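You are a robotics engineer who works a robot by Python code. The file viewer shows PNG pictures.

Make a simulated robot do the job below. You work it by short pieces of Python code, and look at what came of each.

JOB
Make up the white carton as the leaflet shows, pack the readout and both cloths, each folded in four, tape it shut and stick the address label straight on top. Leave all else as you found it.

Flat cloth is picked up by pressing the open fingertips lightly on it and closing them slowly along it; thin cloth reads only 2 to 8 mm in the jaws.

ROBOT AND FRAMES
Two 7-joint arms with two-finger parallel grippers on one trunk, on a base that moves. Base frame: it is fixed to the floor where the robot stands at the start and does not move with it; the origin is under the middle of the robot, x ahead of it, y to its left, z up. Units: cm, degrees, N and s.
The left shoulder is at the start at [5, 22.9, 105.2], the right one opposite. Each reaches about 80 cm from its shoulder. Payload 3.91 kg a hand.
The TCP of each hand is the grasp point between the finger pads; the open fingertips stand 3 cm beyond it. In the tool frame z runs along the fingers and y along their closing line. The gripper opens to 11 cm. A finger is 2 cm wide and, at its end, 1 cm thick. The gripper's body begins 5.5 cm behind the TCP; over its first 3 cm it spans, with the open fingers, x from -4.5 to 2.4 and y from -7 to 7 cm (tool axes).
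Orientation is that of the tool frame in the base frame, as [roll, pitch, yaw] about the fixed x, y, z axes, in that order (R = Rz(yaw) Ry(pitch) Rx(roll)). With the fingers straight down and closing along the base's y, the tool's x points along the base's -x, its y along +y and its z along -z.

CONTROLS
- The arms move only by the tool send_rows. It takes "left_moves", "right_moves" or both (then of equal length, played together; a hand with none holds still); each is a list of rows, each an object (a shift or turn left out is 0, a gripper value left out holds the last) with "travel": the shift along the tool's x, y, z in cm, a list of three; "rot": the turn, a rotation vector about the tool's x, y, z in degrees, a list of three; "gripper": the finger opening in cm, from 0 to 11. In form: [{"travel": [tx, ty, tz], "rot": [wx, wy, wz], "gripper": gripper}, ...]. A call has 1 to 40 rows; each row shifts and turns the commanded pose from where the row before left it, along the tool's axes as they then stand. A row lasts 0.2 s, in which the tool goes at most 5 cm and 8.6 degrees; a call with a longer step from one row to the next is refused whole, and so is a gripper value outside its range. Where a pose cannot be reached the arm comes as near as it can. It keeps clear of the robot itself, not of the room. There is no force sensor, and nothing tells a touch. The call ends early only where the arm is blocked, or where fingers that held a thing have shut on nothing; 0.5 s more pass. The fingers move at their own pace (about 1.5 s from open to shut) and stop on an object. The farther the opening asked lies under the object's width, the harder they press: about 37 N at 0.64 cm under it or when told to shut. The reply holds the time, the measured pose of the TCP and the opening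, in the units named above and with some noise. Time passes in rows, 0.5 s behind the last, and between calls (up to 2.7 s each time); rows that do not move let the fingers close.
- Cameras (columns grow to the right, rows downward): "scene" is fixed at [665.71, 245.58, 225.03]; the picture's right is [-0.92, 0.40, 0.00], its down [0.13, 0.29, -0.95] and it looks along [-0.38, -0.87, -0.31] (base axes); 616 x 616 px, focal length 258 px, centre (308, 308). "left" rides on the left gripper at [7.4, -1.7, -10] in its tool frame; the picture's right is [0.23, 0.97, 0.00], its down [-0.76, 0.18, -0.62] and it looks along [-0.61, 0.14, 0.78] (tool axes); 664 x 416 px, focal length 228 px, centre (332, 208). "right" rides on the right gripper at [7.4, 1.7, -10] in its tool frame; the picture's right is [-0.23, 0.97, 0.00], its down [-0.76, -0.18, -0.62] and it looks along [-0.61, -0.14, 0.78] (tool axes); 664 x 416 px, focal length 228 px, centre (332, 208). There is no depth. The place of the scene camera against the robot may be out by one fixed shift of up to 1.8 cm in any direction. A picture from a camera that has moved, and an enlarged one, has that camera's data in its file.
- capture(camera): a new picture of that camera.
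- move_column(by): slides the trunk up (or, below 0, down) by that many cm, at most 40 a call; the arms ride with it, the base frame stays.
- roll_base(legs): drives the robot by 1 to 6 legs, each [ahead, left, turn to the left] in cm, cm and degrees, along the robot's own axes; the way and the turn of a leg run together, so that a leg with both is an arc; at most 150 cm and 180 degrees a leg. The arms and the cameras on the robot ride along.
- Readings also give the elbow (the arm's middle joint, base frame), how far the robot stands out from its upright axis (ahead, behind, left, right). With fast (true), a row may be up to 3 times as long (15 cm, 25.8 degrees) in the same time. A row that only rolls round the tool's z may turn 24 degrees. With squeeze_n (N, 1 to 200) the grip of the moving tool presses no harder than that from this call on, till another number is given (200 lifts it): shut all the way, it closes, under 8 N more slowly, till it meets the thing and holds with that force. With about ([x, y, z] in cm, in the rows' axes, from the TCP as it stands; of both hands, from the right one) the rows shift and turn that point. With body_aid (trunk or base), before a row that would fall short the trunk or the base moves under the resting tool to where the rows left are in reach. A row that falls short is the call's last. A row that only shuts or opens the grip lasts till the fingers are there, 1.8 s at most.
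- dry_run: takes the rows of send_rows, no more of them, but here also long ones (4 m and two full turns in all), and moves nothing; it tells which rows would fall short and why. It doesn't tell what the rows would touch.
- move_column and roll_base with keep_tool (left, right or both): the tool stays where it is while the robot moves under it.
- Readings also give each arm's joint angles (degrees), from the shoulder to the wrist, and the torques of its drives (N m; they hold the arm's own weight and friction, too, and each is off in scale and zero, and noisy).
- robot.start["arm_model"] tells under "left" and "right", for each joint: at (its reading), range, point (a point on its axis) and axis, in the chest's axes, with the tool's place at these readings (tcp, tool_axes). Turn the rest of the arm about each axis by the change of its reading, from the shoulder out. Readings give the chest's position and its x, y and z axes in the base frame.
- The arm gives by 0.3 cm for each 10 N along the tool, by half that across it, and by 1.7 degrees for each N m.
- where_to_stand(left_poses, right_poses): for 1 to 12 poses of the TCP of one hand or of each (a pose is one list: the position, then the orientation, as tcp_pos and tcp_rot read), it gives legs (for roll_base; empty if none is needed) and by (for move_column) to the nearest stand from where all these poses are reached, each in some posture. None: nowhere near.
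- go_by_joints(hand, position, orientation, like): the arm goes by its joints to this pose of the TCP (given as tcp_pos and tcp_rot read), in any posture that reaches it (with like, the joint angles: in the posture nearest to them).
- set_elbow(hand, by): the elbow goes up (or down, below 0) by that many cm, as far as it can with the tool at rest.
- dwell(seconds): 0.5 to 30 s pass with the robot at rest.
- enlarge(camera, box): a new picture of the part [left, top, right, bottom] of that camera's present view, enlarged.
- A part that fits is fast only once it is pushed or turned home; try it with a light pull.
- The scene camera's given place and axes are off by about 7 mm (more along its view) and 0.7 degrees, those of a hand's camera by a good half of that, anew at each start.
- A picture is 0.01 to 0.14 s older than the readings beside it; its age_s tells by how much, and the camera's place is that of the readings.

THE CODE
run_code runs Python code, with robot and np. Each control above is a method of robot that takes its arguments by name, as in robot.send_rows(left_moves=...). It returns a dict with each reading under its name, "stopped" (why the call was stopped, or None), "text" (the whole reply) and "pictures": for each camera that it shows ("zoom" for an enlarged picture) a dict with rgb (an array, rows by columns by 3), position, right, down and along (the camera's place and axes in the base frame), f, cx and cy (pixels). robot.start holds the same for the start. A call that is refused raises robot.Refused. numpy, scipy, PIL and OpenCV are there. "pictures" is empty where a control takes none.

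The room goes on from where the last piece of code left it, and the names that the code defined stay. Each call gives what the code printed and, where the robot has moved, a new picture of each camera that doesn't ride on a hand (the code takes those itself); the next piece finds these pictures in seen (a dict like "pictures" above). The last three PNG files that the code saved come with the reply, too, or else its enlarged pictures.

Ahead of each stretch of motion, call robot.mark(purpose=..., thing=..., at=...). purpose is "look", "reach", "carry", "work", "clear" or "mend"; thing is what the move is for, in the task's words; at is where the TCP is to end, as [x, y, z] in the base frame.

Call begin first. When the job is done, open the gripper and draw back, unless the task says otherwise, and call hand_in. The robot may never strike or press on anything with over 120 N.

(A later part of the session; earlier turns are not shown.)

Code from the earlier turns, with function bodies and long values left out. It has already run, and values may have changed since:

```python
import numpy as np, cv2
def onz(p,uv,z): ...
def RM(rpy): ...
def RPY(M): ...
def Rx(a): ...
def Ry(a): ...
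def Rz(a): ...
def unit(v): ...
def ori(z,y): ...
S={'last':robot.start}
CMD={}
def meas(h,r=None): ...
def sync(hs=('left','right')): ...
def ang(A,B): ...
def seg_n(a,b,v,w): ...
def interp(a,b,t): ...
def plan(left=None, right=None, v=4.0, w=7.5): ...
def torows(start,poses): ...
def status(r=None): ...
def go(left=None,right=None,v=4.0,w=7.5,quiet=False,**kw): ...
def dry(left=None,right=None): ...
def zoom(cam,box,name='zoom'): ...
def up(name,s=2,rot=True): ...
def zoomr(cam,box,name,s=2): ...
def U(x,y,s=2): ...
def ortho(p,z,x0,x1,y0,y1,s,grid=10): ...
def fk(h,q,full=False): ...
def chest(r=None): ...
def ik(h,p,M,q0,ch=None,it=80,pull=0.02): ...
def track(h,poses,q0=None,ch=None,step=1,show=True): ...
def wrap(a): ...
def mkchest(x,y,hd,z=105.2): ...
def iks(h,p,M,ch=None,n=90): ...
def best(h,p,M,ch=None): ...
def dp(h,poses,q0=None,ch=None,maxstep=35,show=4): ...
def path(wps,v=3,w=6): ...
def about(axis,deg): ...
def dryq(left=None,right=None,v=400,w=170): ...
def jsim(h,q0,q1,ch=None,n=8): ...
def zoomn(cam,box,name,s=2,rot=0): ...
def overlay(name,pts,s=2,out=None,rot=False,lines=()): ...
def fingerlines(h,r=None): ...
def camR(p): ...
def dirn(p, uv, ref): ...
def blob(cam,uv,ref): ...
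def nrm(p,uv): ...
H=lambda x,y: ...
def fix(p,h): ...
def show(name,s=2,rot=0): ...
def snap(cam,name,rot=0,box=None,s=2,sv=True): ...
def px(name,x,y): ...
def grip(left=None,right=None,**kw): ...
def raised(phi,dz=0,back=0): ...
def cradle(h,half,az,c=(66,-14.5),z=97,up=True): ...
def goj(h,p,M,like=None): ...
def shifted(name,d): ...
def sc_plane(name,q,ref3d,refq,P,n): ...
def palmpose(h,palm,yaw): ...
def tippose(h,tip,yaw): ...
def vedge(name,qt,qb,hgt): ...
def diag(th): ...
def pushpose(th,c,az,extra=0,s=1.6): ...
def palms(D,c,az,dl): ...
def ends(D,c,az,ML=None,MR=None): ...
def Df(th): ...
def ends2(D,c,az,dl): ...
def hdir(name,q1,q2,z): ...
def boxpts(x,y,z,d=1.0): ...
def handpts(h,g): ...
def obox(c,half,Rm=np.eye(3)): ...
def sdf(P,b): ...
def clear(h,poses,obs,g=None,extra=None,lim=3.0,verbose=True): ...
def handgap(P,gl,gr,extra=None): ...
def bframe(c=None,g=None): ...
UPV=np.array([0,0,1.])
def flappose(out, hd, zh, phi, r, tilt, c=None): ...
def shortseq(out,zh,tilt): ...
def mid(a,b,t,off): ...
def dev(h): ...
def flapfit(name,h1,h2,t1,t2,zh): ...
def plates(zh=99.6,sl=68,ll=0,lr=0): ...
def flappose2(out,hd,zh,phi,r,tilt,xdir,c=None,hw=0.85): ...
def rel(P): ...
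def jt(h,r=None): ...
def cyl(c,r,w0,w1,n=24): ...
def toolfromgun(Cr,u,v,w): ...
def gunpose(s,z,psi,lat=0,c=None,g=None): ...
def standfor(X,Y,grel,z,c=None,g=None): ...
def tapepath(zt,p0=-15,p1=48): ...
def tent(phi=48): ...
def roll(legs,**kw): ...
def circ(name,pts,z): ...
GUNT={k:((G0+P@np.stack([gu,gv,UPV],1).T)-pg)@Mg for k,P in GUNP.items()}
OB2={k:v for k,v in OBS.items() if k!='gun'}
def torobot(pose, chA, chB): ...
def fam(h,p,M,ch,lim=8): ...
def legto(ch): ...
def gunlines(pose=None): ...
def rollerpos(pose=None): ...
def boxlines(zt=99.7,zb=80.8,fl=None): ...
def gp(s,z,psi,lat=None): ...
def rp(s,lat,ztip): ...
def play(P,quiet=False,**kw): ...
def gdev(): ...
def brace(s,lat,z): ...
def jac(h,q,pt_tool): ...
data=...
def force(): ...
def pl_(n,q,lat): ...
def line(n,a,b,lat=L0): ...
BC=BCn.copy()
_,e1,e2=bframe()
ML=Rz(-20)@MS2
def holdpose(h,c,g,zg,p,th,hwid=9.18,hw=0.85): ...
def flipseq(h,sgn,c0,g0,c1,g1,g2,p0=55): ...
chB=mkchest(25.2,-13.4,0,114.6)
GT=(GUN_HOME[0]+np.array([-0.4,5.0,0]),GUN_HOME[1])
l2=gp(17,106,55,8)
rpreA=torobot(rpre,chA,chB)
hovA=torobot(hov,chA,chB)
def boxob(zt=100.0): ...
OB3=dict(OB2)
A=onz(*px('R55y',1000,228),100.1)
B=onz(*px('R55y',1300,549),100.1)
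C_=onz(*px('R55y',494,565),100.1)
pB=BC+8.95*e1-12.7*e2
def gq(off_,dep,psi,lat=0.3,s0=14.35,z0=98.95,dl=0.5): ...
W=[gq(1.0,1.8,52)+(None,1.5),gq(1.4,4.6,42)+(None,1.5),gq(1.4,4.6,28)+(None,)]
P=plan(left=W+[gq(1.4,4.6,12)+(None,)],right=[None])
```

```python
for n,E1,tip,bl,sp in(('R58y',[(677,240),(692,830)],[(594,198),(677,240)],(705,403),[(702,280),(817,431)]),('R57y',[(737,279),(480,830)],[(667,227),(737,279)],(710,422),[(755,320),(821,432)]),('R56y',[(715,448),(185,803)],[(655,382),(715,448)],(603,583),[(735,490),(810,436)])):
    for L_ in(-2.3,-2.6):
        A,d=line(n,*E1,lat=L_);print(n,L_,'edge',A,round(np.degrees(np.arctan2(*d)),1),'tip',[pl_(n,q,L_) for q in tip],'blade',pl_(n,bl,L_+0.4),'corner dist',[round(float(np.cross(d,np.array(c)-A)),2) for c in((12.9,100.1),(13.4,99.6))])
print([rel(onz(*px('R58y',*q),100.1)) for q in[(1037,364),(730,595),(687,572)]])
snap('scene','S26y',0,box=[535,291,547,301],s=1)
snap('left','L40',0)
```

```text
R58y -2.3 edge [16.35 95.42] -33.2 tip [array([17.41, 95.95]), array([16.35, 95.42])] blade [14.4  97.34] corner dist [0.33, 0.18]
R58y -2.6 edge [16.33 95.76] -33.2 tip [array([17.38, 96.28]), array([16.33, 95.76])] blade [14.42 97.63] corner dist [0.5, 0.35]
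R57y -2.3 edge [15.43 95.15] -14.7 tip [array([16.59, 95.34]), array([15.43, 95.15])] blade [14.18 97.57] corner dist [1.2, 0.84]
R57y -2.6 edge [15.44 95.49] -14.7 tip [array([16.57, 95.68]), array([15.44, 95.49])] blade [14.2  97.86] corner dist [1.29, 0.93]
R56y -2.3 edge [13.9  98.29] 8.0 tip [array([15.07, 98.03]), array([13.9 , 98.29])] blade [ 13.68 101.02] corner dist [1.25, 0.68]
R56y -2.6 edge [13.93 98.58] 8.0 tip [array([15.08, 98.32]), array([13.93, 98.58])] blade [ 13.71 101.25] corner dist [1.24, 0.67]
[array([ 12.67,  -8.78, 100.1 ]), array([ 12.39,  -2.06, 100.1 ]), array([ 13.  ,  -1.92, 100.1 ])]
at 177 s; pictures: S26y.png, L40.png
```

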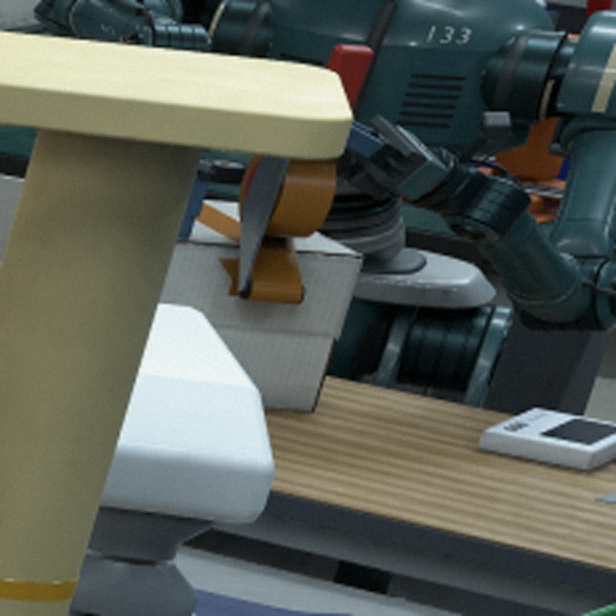

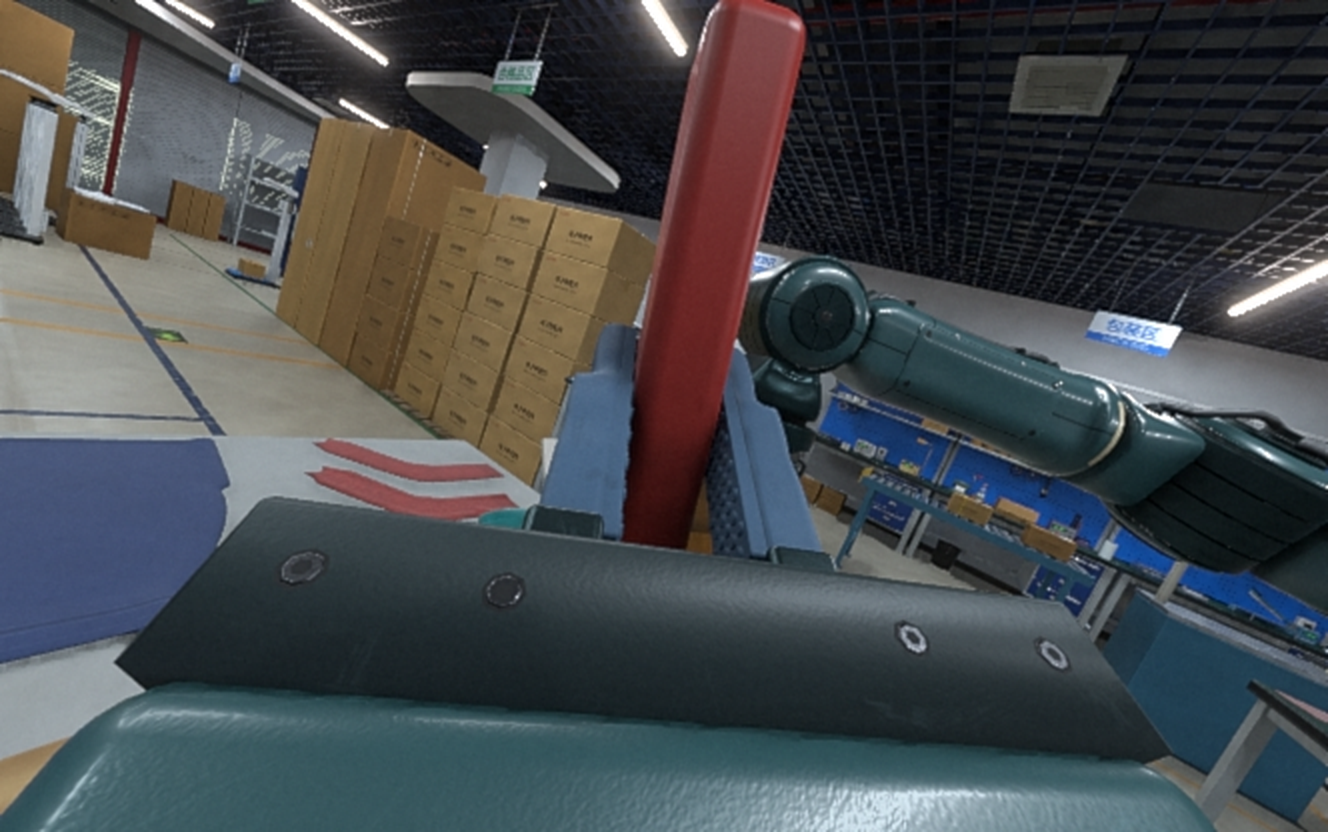

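```python
def yawed(pose,dg,about_pt):
    return about_pt+Rz(dg)@(pose[0]-about_pt),Rz(dg)@pose[1]
PV=BC+13.3*e1+0.3*e2
W=[yawed(gq(1.5,4.6,24),1,PV)+(None,),yawed(gq(0.6,4.7,38),2,PV)+(None,1)]
go(left=W,w=6);gdev()
data['R44']=(S['last']['left_joint angles'],S['last']['left_joint torques'])
snap('right','R59y',0,box=[60,100,280,260])
go(left=[yawed(gq(-0.8,4.7,38),2,PV)+(None,0.5)]);gdev();force()
snap('right','R60y',0,box=[60,100,280,260])
```

```text
left [ 82.35  -2.25 112.61] [ 59.8 -44.6  85. ] open 2.18 | off cmd [-0.02  0.08  0.04] 0.1 | q [48.3, 9.2, -18.9, 69.3, -68.0, 25.9, -38.1] elbow [38.41, 4.82, 95.6]
right [ 81.   -23.18 102.92] [-178.9   -0.3   23.4] open 10.96 | off cmd [-0.06 -0.06  0.52] 1.1 | q [103.6, 6.8, -109.6, 38.1, 113.2, -89.2, -158.4] elbow [58.61, -43.41, 121.21]
t 179.0 base [17.49, -29.42, 16.4] chest [17.75, -29.45, 114.56] stopped None
roller [15.08  0.41 94.38] dev [0.05 0.05 0.04] rot about e1,e2,z [-0.02 -0.02  0.06] torq [12.35, -1.18, 4.24, 5.81, 0.79, -0.52, 0.3]
left [ 81.35  -2.99 112.86] [ 58.3 -45.5  86.6] open 2.18 | off cmd [-0.03  0.33  0.29] 1.5 | q [46.7, 10.0, -20.0, 73.2, -69.3, 23.8, -37.1] elbow [37.69, 4.98, 94.9]
right [ 80.99 -23.19 102.93] [-179.    -0.2   23.5] open 10.93 | off cmd [-0.07 -0.07  0.53] 1.0 | q [103.6, 6.8, -109.6, 38.1, 113.2, -89.4, -158.5] elbow [58.61, -43.41, 121.21]
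t 180.0 base [17.49, -29.42, 16.4] chest [17.76, -29.43, 114.56] stopped None
roller [14.3   0.42 94.42] dev [0.67 0.11 0.08] rot about e1,e2,z [-0.19 -1.4   0.6 ] torq [10.17, -2.99, 2.04, 5.68, 1.4, 0.79, 0.76]
force [ 6.3 -1.1  3. ]
at 180 s; pictures: scene, R59y.png, R60y.png
```

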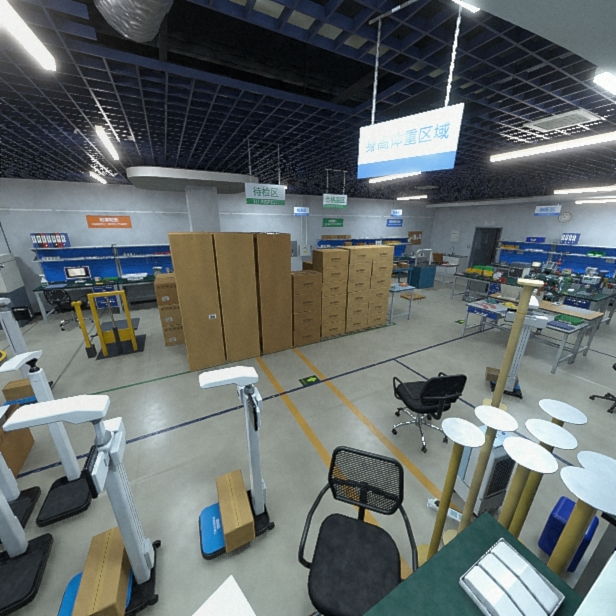

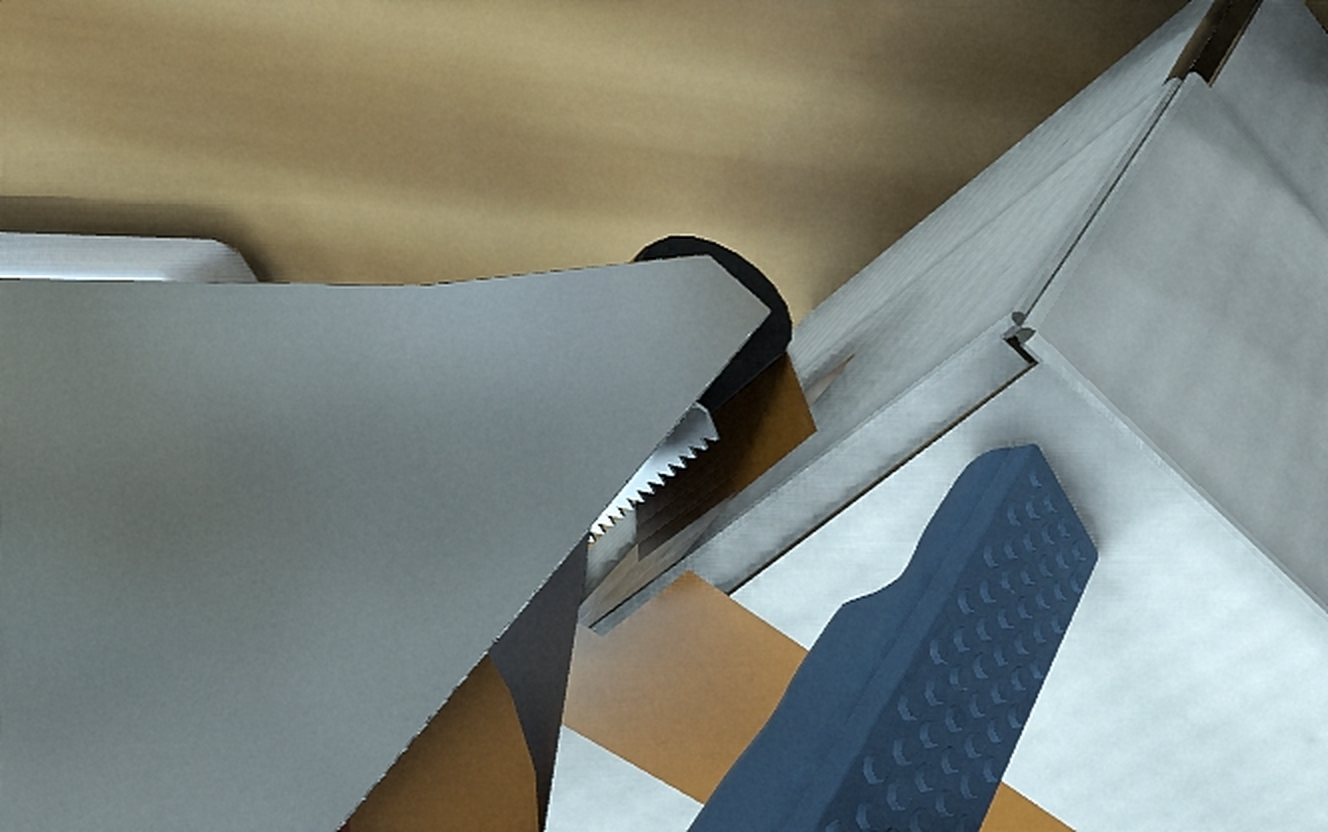

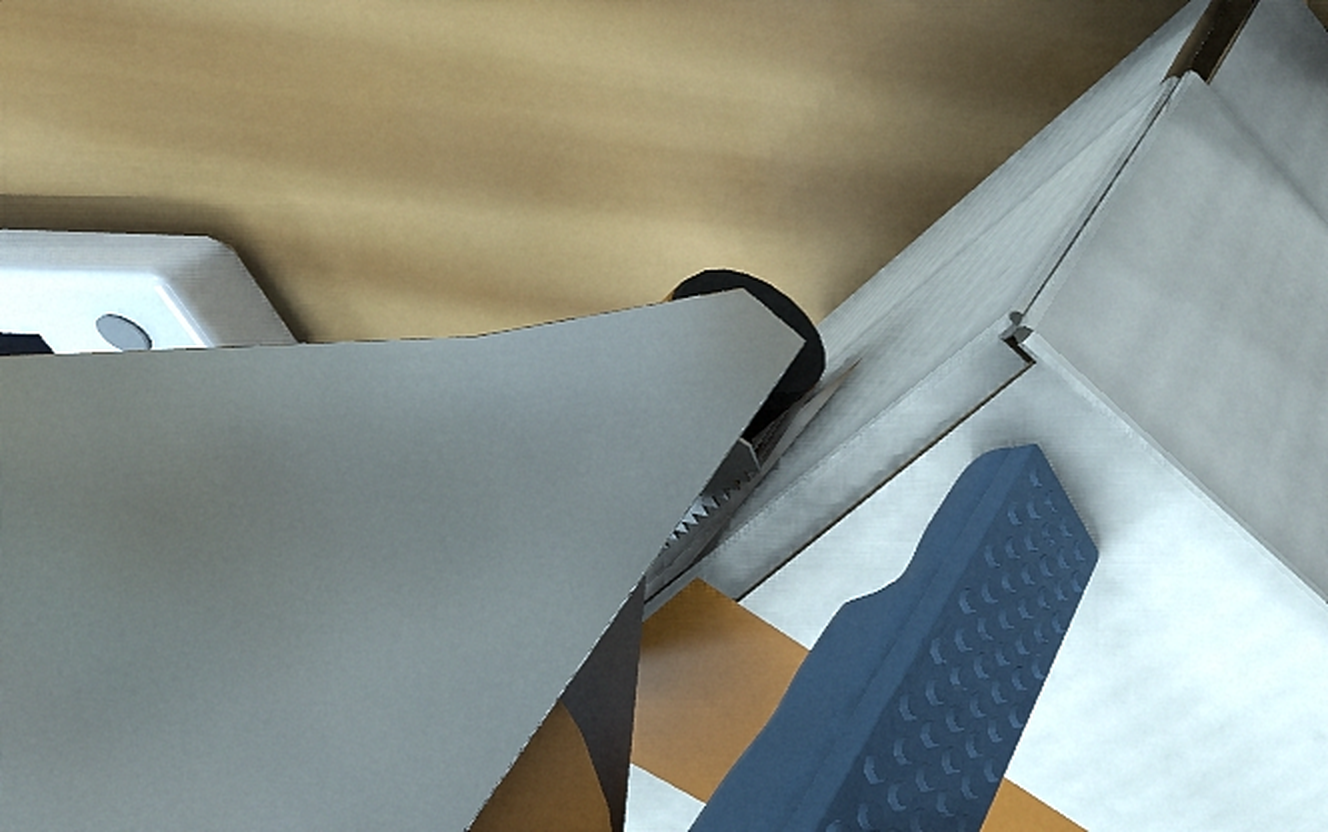

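```python
snap('right','R60z',0,box=[165,150,235,220])
n='R60y'
for L_ in(-2.3,-2.6):
    A,d=line(n,(806,341),(468,830),lat=L_);print(L_,'edge',A,round(np.degrees(np.arctan2(*d)),1),'tip',[pl_(n,q,L_) for q in[(742,289),(806,341)]],'blade',pl_(n,(760,470),L_+0.4))
print([rel(onz(*px(n,*q),100.1)) for q in[(1034,363),(738,600),(696,577)]],pl_(n,(860,360),-2.0))
```

```text
-2.3 edge [14.03 95.16] -6.3 tip [array([15.23, 95.26]), array([14.03, 95.16])] blade [13.16 97.69]
-2.6 edge [14.06 95.5 ] -6.3 tip [array([15.23, 95.6 ]), array([14.06, 95.5 ])] blade [13.21 97.98]
[array([ 12.68,  -8.76, 100.1 ]), array([ 12.25,  -2.08, 100.1 ]), array([ 12.85,  -1.95, 100.1 ])] [13.18 94.22]
at 180 s; pictures: R60z.png
```

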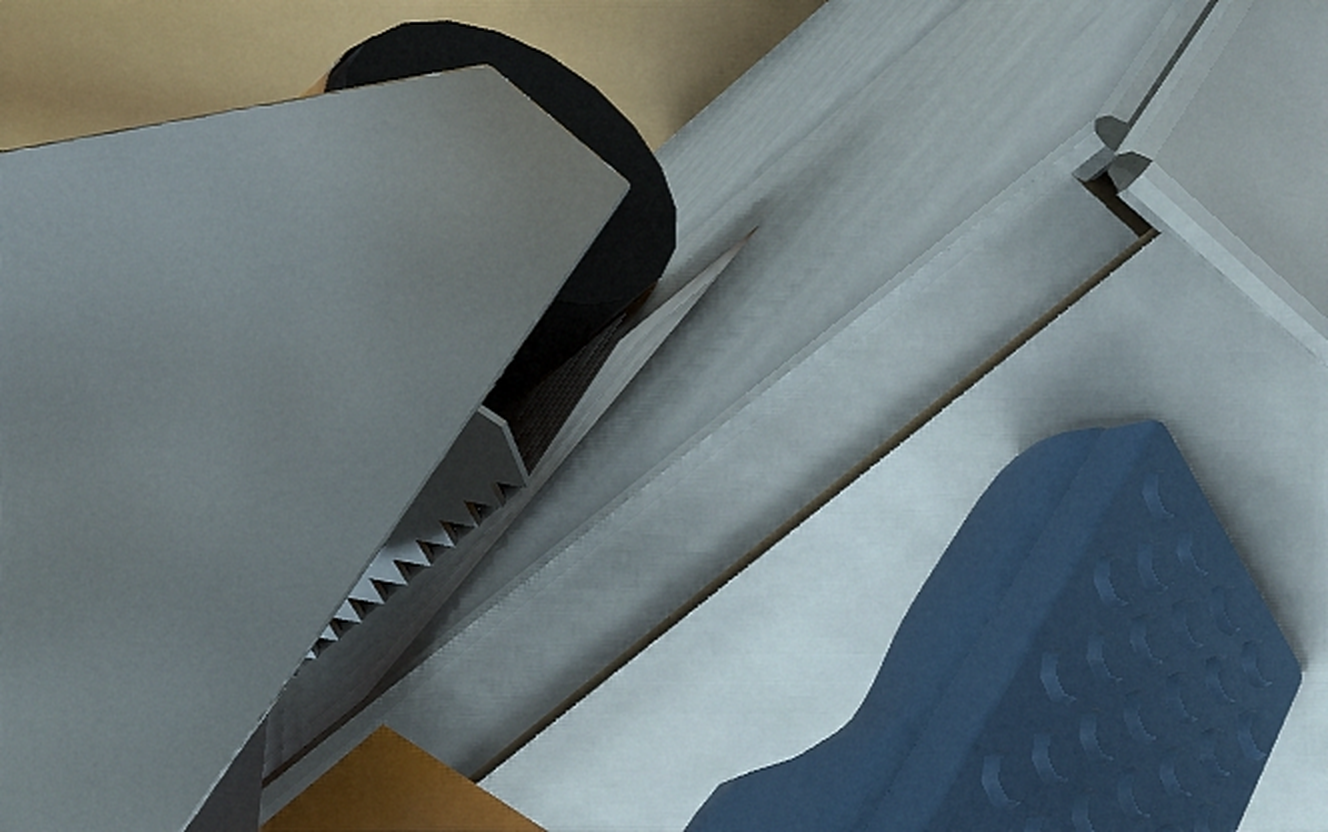

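```python
robot.mark(purpose='clear',thing='tape gun, off the carton',at=[float(x) for x in gq(3,3.5,44)[0]])
go(left=[yawed(gq(3.0,3.5,44),1,PV)+(None,2)],w=6);gdev()
snap('right','R61y',0,box=[60,100,280,260]);snap('scene','S27y',0,box=[535,291,547,301],s=1)
```

```text
left [ 85.47   0.52 112.82] [ 64.6 -39.7  80.5] open 2.18 | off cmd [-0.06  0.03  0.15] 0.3 | q [55.3, 7.9, -17.0, 56.3, -64.5, 30.5, -37.9] elbow [40.7, 4.81, 98.6]
right [ 81.01 -23.17 102.93] [-179.    -0.3   23.4] open 10.96 | off cmd [-0.05 -0.05  0.53] 1.0 | q [103.6, 6.7, -109.6, 38.0, 113.2, -89.3, -158.4] elbow [58.5, -43.4, 121.21]
t 181.0 base [17.49, -29.42, 16.4] chest [17.76, -29.46, 114.55] stopped None
roller [17.36  0.4  95.66] dev [-0.04  0.03  0.16] rot about e1,e2,z [-0.23  0.03 -0.2 ] torq [13.03, 0.28, 3.48, 5.66, 0.92, -0.3, 0.32]
at 181 s; pictures: scene, R61y.png, S27y.png
```

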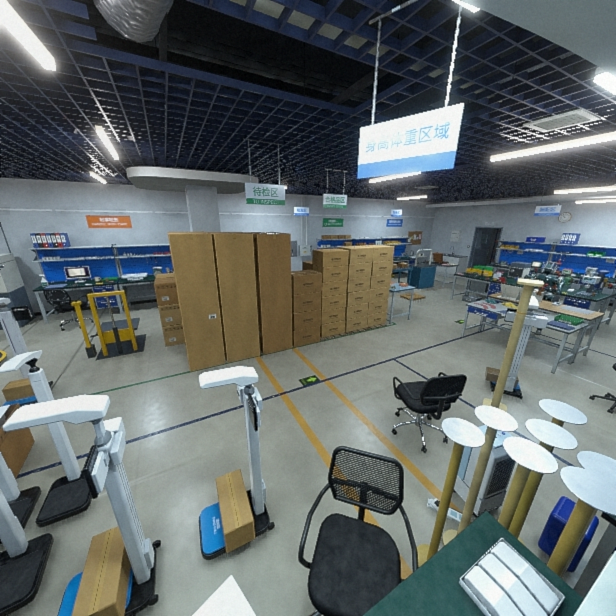

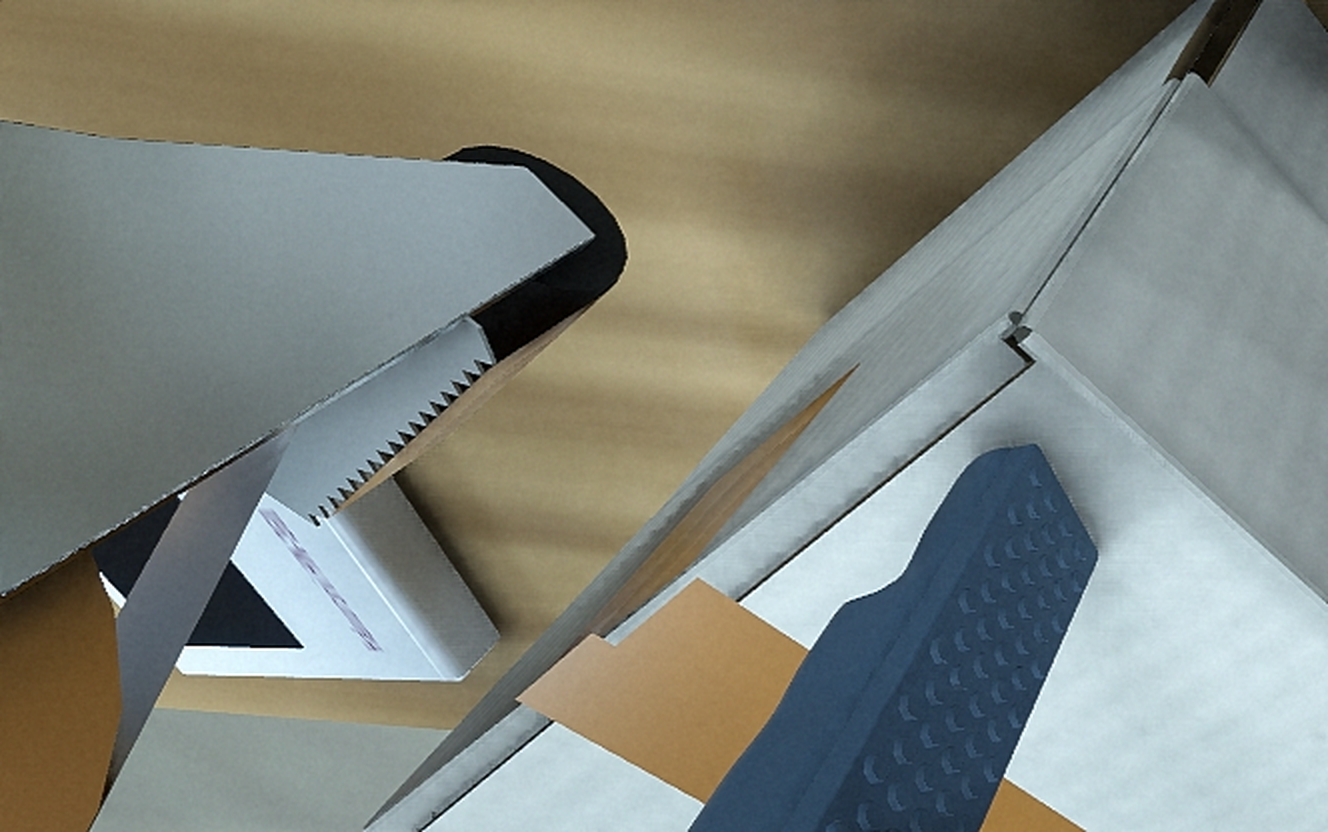

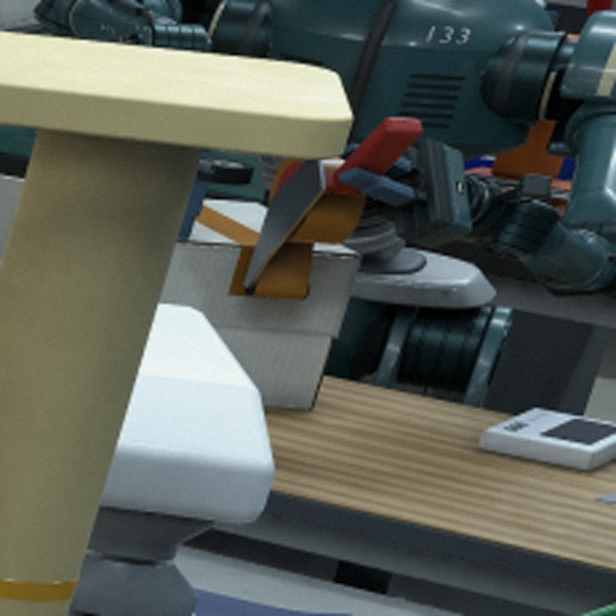

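```python
WL=[gp(19,100,48,2)+(None,),l2+(None,),hovA+(None,)];WR=[(pB+106*UPV-1.5*e2,ML,None),interp((pB+107*UPV-2*e2,ML),rpreA,0.3)+(None,),rpreA+(None,)]
P=plan(left=WL,right=WR);handgap(P,2.2,11,GUNT);clear('left',P['left'],OB3,extra=GUNT);clear('right',P['right'][1:],OB3,g=11)
robot.mark(purpose='carry',thing='tape gun, back to the table',at=[float(x) for x in GT[0]])
ok=play(P)
snap('right','R62',0);snap('left','L41',0)
print(legto(chB))
```

```text
hand to hand (6.5, 0)
left clearance {('roller', 'box'): (3.0, 0)} of 18
right clearance {('finger', 'box'): (3.0, 0)} of 17
left [ 76.11  11.81 106.79] [179.8 -27.1  30. ] open 2.18 | off cmd [ 0.09  0.14 -0.01] 0.3 | q [92.9, 27.4, -76.0, 60.2, -114.7, 85.2, 44.7] elbow [40.11, 13.81, 116.4]
right [ 72.04 -32.24 110.78] [-179.8   35.   -29.4] open 10.96 | off cmd [-0.09 -0.05  0.04] 0.2 | q [109.9, 30.4, -105.8, 58.1, 141.5, -104.0, -102.7] elbow [57.99, -56.3, 123.41]
t 185.0 base [17.49, -29.42, 16.4] chest [17.84, -29.42, 114.48] stopped None
[np.float64(9.554884044368729), np.float64(14.884664732508877), np.float64(-16.04455476379027)]
at 185 s; pictures: scene, R62.png, L41.png
```

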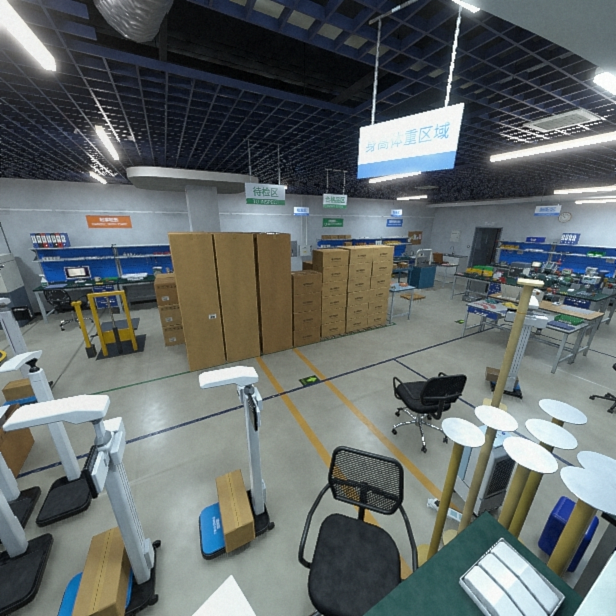

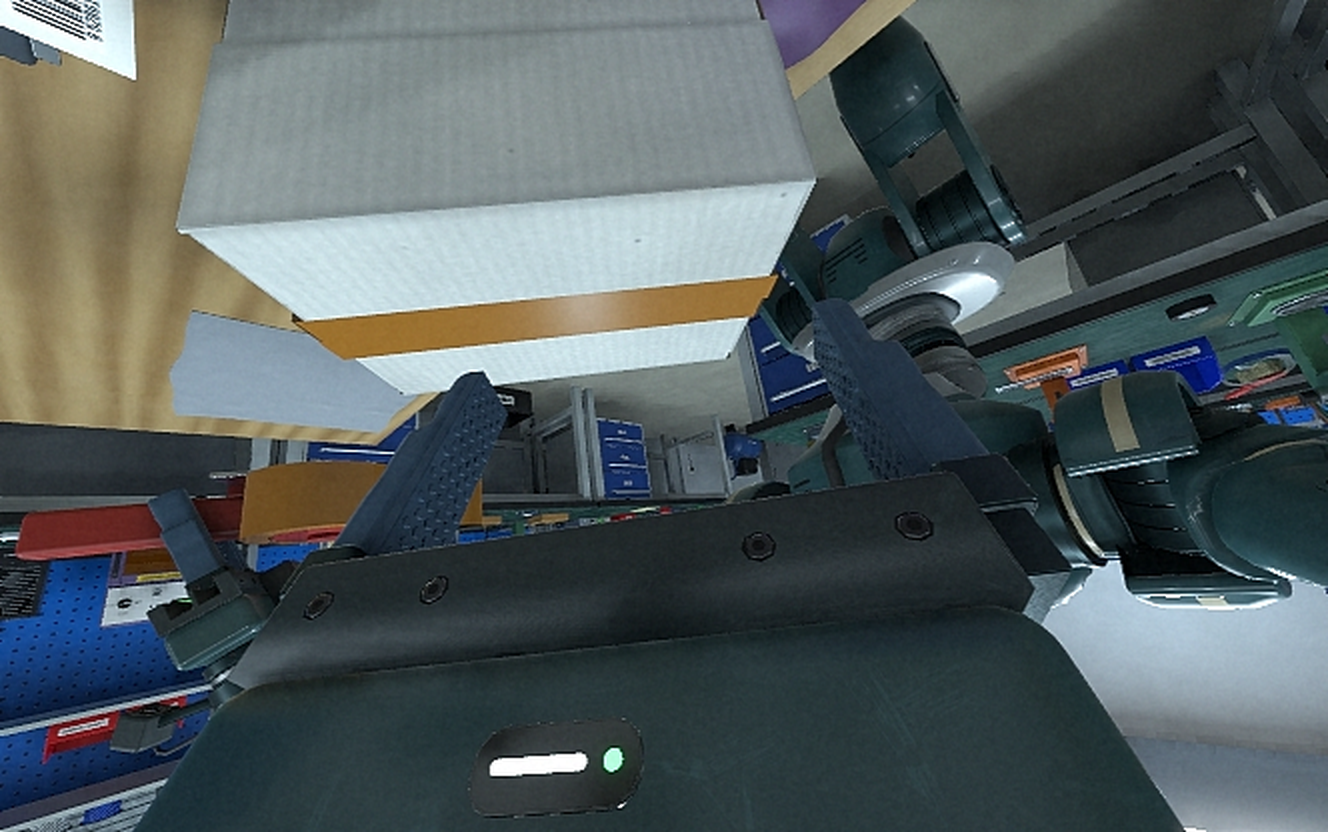

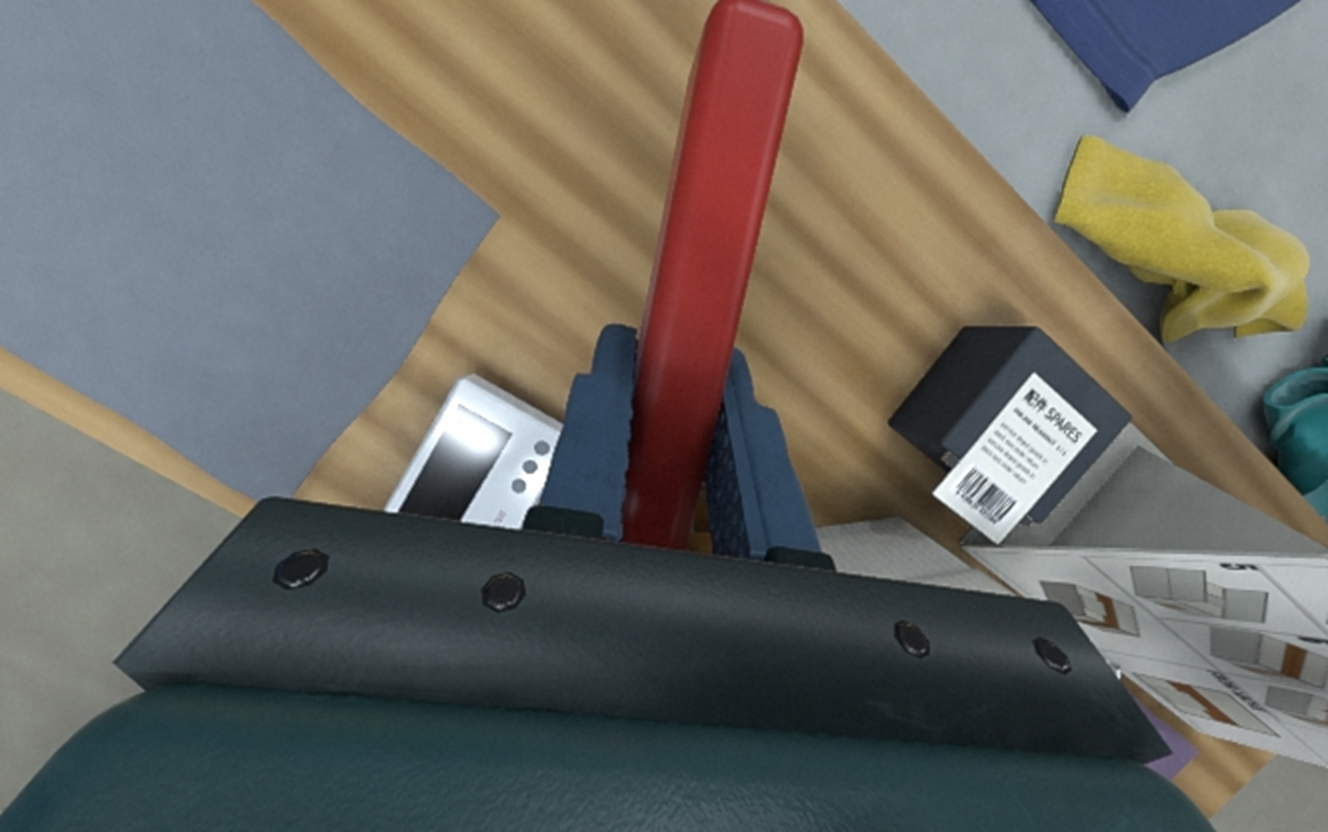

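```python
roll([legto(chB)])
W=[(GT[0]+np.array([-0.5,0,4]),GT[1],None),(GT[0]+np.array([0,0,0.1]),GT[1],None,1.5)]
P=plan(left=W);clear('left',P['left'][:-2],OB3,extra=GUNT);dryq(left=W,v=4,w=7.5)
```

```text
left [ 92.5   10.24 106.81] [179.9 -27.1  13.9] open 2.18 | off cmd [0. 0. 0.] 0.0 | q [92.9, 27.4, -76.0, 60.3, -114.7, 85.3, 44.6] elbow [58.48, 22.08, 116.39]
right [ 76.65 -30.99 110.8 ] [-179.8   34.9  -45.2] open 10.96 | off cmd [0. 0. 0.] 0.0 | q [109.9, 30.2, -105.8, 57.9, 141.4, -104.1, -102.8] elbow [56.6, -50.2, 123.39]
t 187.0 base [25.44, -13.32, 0.3] chest [25.23, -13.47, 114.48] stopped None
left clearance {('finger', 'table'): (2.7, 5), ('roller', 'table'): (2.5, 5), ('roll', 'table'): (2.5, 5), ('blade', 'table'): (2.5, 5), ('plate', 'table'): (2.2, 5)} of 6
DRY: every row is in reach
at 187 s; pictures: scene
```

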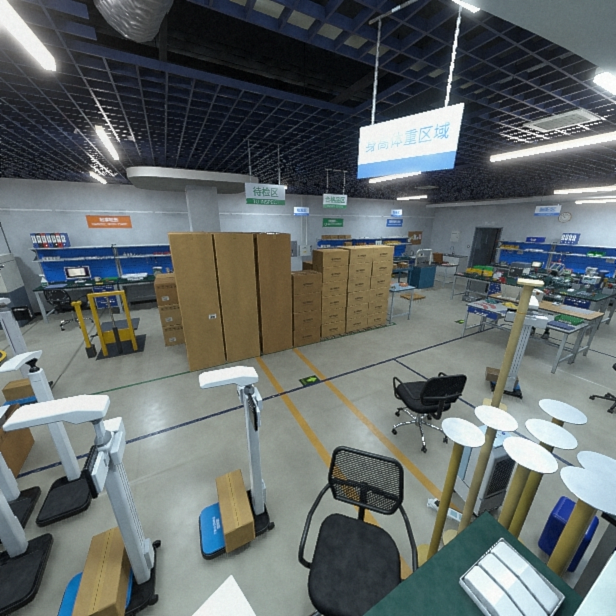

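```python
go(left=W);print(dev('left'))
snap('left','L42',0)
```

```text
left [94.38 10.02 84.01] [179.9 -27.1  14. ] open 2.18 | off cmd [-0.09 -0.01  0.01] 0.3 | q [73.0, 21.4, -81.4, 47.6, -122.7, 60.9, 46.3] elbow [58.5, 19.1, 106.08]
right [ 76.71 -30.89 110.78] [-179.8   34.9  -45.2] open 10.96 | off cmd [ 0.06  0.1  -0.02] 0.0 | q [109.9, 30.2, -105.8, 57.9, 141.4, -104.1, -102.8] elbow [56.58, -50.11, 123.39]
t 189.5 base [25.46, -13.29, 0.3] chest [25.27, -13.42, 114.48] stopped None
[-0.09 -0.01  0.01]
at 190 s; pictures: scene, L42.png
```

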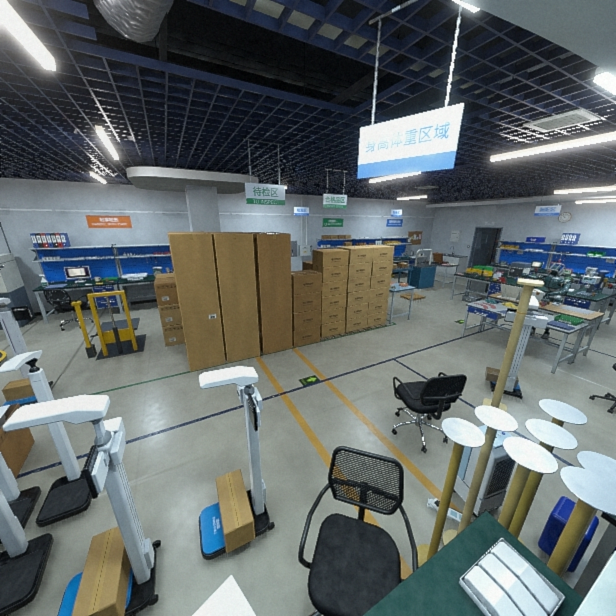

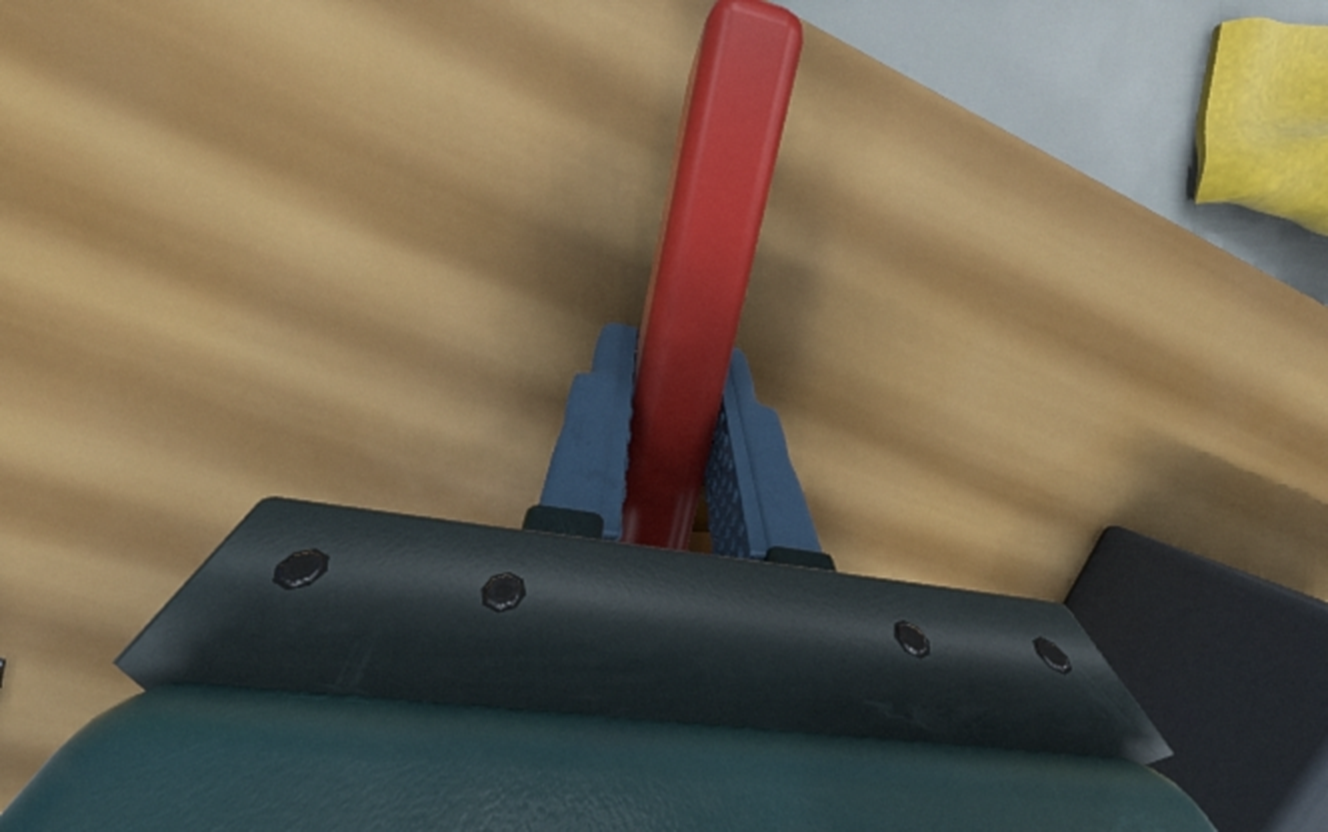

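```python
go(left=[(GT[0]+np.array([0,0,-0.25]),GT[1],None)])
robot.mark(purpose='clear',thing='tape gun',at=[float(x) for x in GT[0]+[-3,0,8]])
go(left=[(None,None,6.0),(None,None,None),(None,None,None)]);GT2=CMD['left']
snap('left','L43',0);snap('right','R63',180)
for q in[(178,231),(815,180),(403,393),(728,357)]: print(rel(onz(*px('R62',*q),100.05)))
```

```text
left [94.28  9.98 83.8 ] [179.9 -26.8  14. ] open 2.18 | off cmd [-0.19 -0.05  0.15] 0.3 | q [72.8, 21.3, -81.4, 47.3, -122.5, 60.9, 46.1] elbow [58.5, 19.01, 106.0]
right [ 76.69 -30.9  110.78] [-179.8   34.9  -45.2] open 10.96 | off cmd [ 0.04  0.09 -0.02] 0.0 | q [109.9, 30.2, -105.8, 57.9, 141.4, -104.1, -102.8] elbow [56.58, -50.11, 123.39]
t 190.2 base [25.46, -13.29, 0.3] chest [25.26, -13.43, 114.49] stopped None
left [94.27  9.96 83.68] [179.9 -26.8  14. ] open 5.98 | off cmd [-0.2  -0.07  0.03] 0.3 | q [72.7, 21.2, -81.4, 47.1, -122.5, 60.8, 46.0] elbow [58.49, 18.89, 105.92]
right [ 76.68 -30.91 110.79] [-179.8   34.9  -45.2] open 10.96 | off cmd [ 0.03  0.08 -0.01] 0.0 | q [109.9, 30.2, -105.8, 57.9, 141.4, -104.1, -102.8] elbow [56.58, -50.11, 123.39]
t 191.6 base [25.46, -13.29, 0.3] chest [25.24, -13.43, 114.48] stopped None
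[ 13.2   -8.95 100.05]
[-12.58 -11.11 100.05]
[ 12.22   9.23 100.05]
[-13.18   6.69 100.05]
at 192 s; pictures: scene, L43.png, R63.png
```

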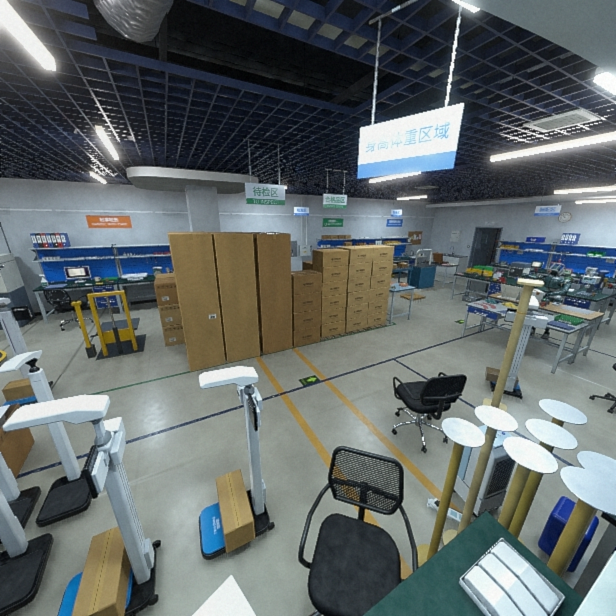

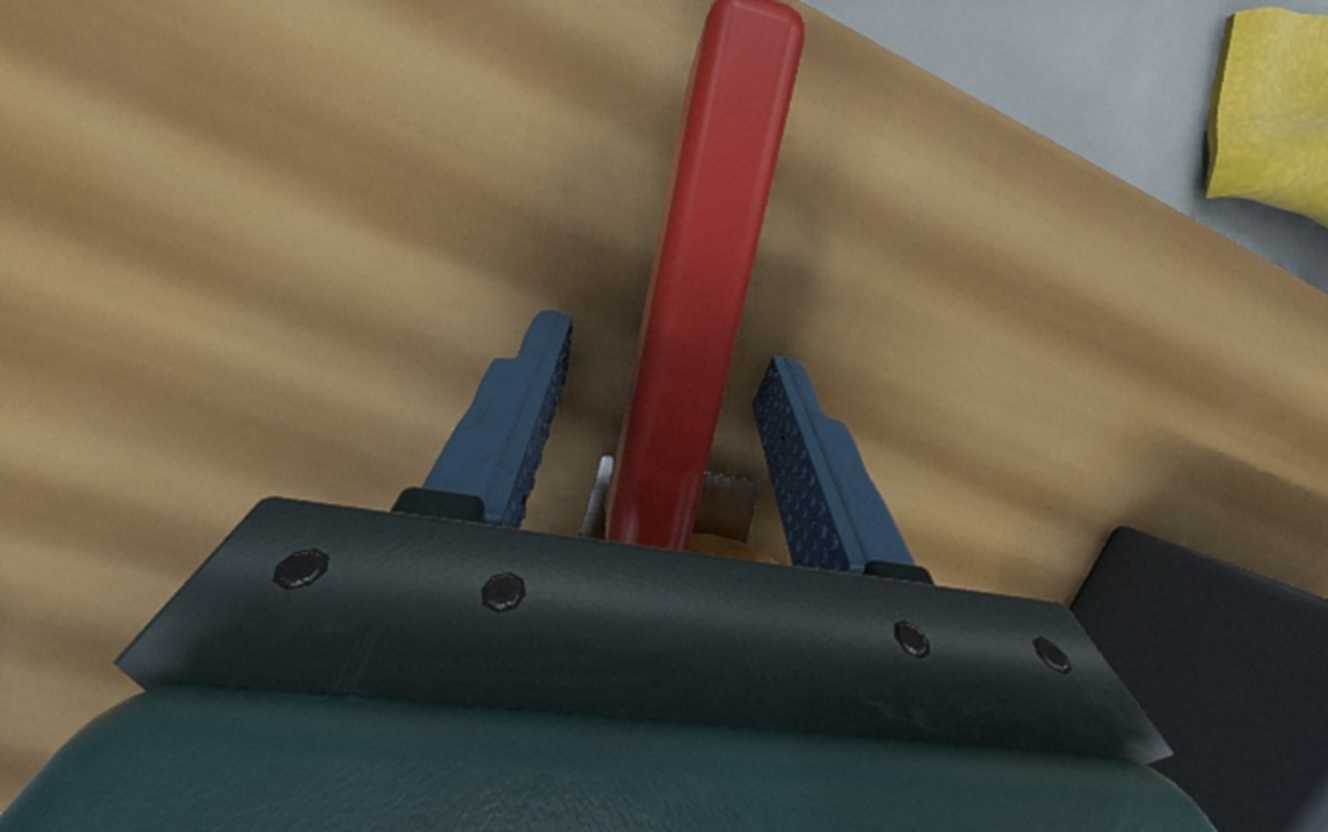

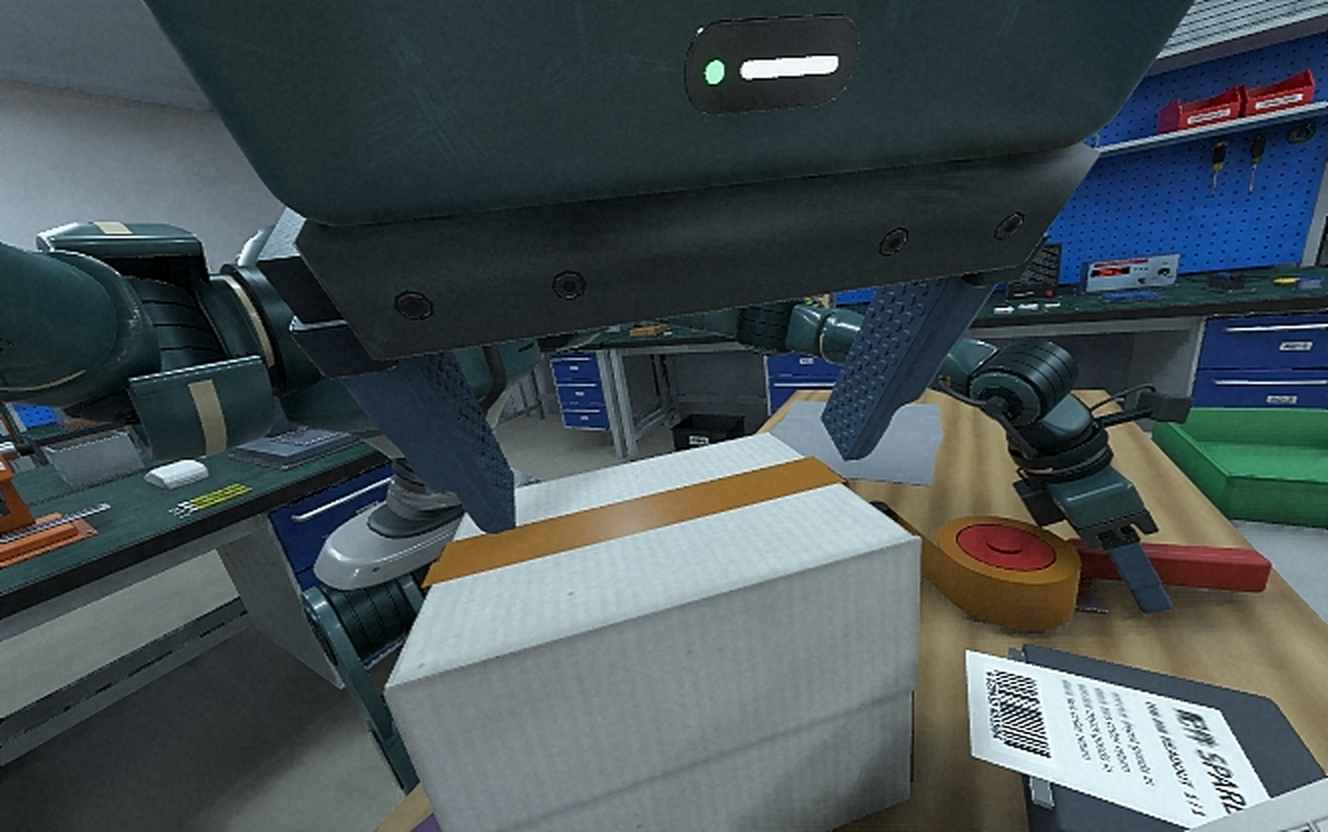

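```python
Pn,Pf,Pl=[onz(*px('R63',*q),100.05) for q in[(385,686),(920,538),(770,433)]]
d=unit(Pf-Pn);print(Pn,Pf,Pl,np.degrees(np.arctan2(d[1],d[0])),np.linalg.norm(Pf-Pn),(Pl-Pf)@(Rz(90)@d))
BG=float(np.degrees(np.arctan2(d[1],d[0])));BC=(Pn+Pf)/2+9.15*(Rz(90)@d);BC[2]=0;_,e1,e2=bframe();print(BC,BG)
OB3['box']=boxob()
C1,G1,G2=(65,-12.5),6,20
def flipW(h,sgn=-1,p0=55): return flipseq(h,sgn,BC,BG,C1,G1,G2,p0)
l_up=(GT[0]+np.array([-5,0,12]),GT[1])
l_pre=holdpose('left',BC,BG,101,55,0,hwid=13)
for h,pre in(('left',[l_up,l_pre]),('right',[])):
    o=dp(h,path([CMD[h]]+pre+flipW(h),4,12),q0=S['last'][h+'_joint angles'],show=4)
    dryq(**{h:[(p,M,None) for p,M in pre+flipW(h)]})
```

```text
[ 64.48 -36.83 100.05] [ 81.75 -17.85 100.05] [ 68.69  -5.29 100.05] 47.69068349243713 25.665725971383967 18.118592050819146
[ 66.35 -21.18   0.  ] 47.69068349243713
left no continuous way at 13 [ 63.6  -5.6 101.8] from [  64.   36.  -52.  125. -112.  101.  170.]
DRY: left hand would fall short: row 2, 3, 4 (row 2: joint 6, 7 at its end (1 is at the shoulder); short by 11.8 cm and 38.0 degrees; another posture of the arm reaches the last pose; with body_aid the robot looks for a place from which the rows are in reach)
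right no continuous way at 22 [ 66.3 -24.6 102. ] from [  20.   20.   -3.  104.  112.  -87. -171.]
DRY: right hand would fall short: row 6, 7, 8 (row 6: joint 6, 7 at its end (1 is at the shoulder); short by 0.1 cm and 15.0 degrees; another posture of the arm reaches the last pose; with body_aid the robot looks for a place from which the rows are in reach)
at 192 s; pictures: scene
```

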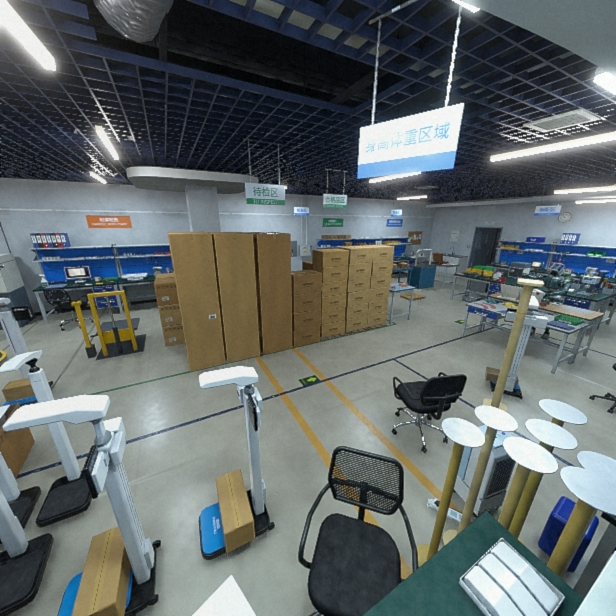

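```python
chA=chest();chF=mkchest(20.7,-13.4,0,114.5)
def hp(h,c,g,zg,p,th=0,hwid=9.18,hw=0.85,camup=None):
    a,b=Rz(g)@[1,0,0],Rz(g)@[0,1,0];n=b if h=='left' else -b
    sp,cp=np.sin(np.radians(p)),np.cos(np.radians(p))
    C=np.array([c[0],c[1],zg])+hwid*n
    if h=='left':
        z=-n*cp-UPV*sp;up=-n*sp+UPV*cp;x=up
        return C-3*z-hw*up,np.stack([x,np.cross(z,x),z],1)
    return holdpose(h,c,g,zg,p,th,hwid,hw)
def flip3(sq=0.0):
    L=[hp('left',BC,BG,95,42,hwid=9.18-sq),hp('left',C1,G1,95,25,hwid=9.18-sq),hp('left',C1,G1,102,25,hwid=9.18-sq)]+[hp('left',C1,G1,102,25,hwid=9.18-sq)]*4+[hp('left',C1,G2,86,25,hwid=9.18-sq)]
    R=[hp('right',BC,BG,95,55,0,9.18-sq),hp('right',C1,G1,95,15,0,9.18-sq),hp('right',C1,G1,102,0,0,9.18-sq)]+[hp('right',C1,G1,102,0,t,9.18-sq) for t in(45,90,135,180)]+[hp('right',C1,G2,86,25,180,9.18-sq)]
    return L,R
L,R=flip3()
l_pre=hp('left',BC,BG,103,42,hwid=13.5);l_preA=torobot(l_pre,chF,chA) 
l_preA=torobot(l_pre,chA,chF)
o=dp('left',path([CMD['left'],l_up,l_preA],4,12),q0=S['last']['left_joint angles'],show=4)
dp('left',path([l_pre]+L,4,12),q0=o[-1][0],ch=chF,show=3)
r_now=torobot(CMD['right'],chF,chA)
dp('right',path([r_now]+R,4,12),q0=S['last']['right_joint angles'],ch=chF,show=3)
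OB4=dict(OB2);OB4['gun']=obox([88,7,83.5],[15.5,7,2.8],Rz(13.7))
clear('left',path(L),OB4,g=0);clear('right',path(R),OB4,g=11)
clear('left',path([l_up,l_preA,l_pre]),OB3,g=3)
```

```text
left no posture at 14 [ 58.8 -10.1 104.4]
Traceback (most recent call last):
  File "code153", line 18, in <module>
    dp('left',path([l_pre]+L,4,12),q0=o[-1][0],ch=chF,show=3)
                                      ~^^^^
TypeError: 'NoneType' object is not subscriptable
at 192 s; pictures: none, as the robot has not moved
```

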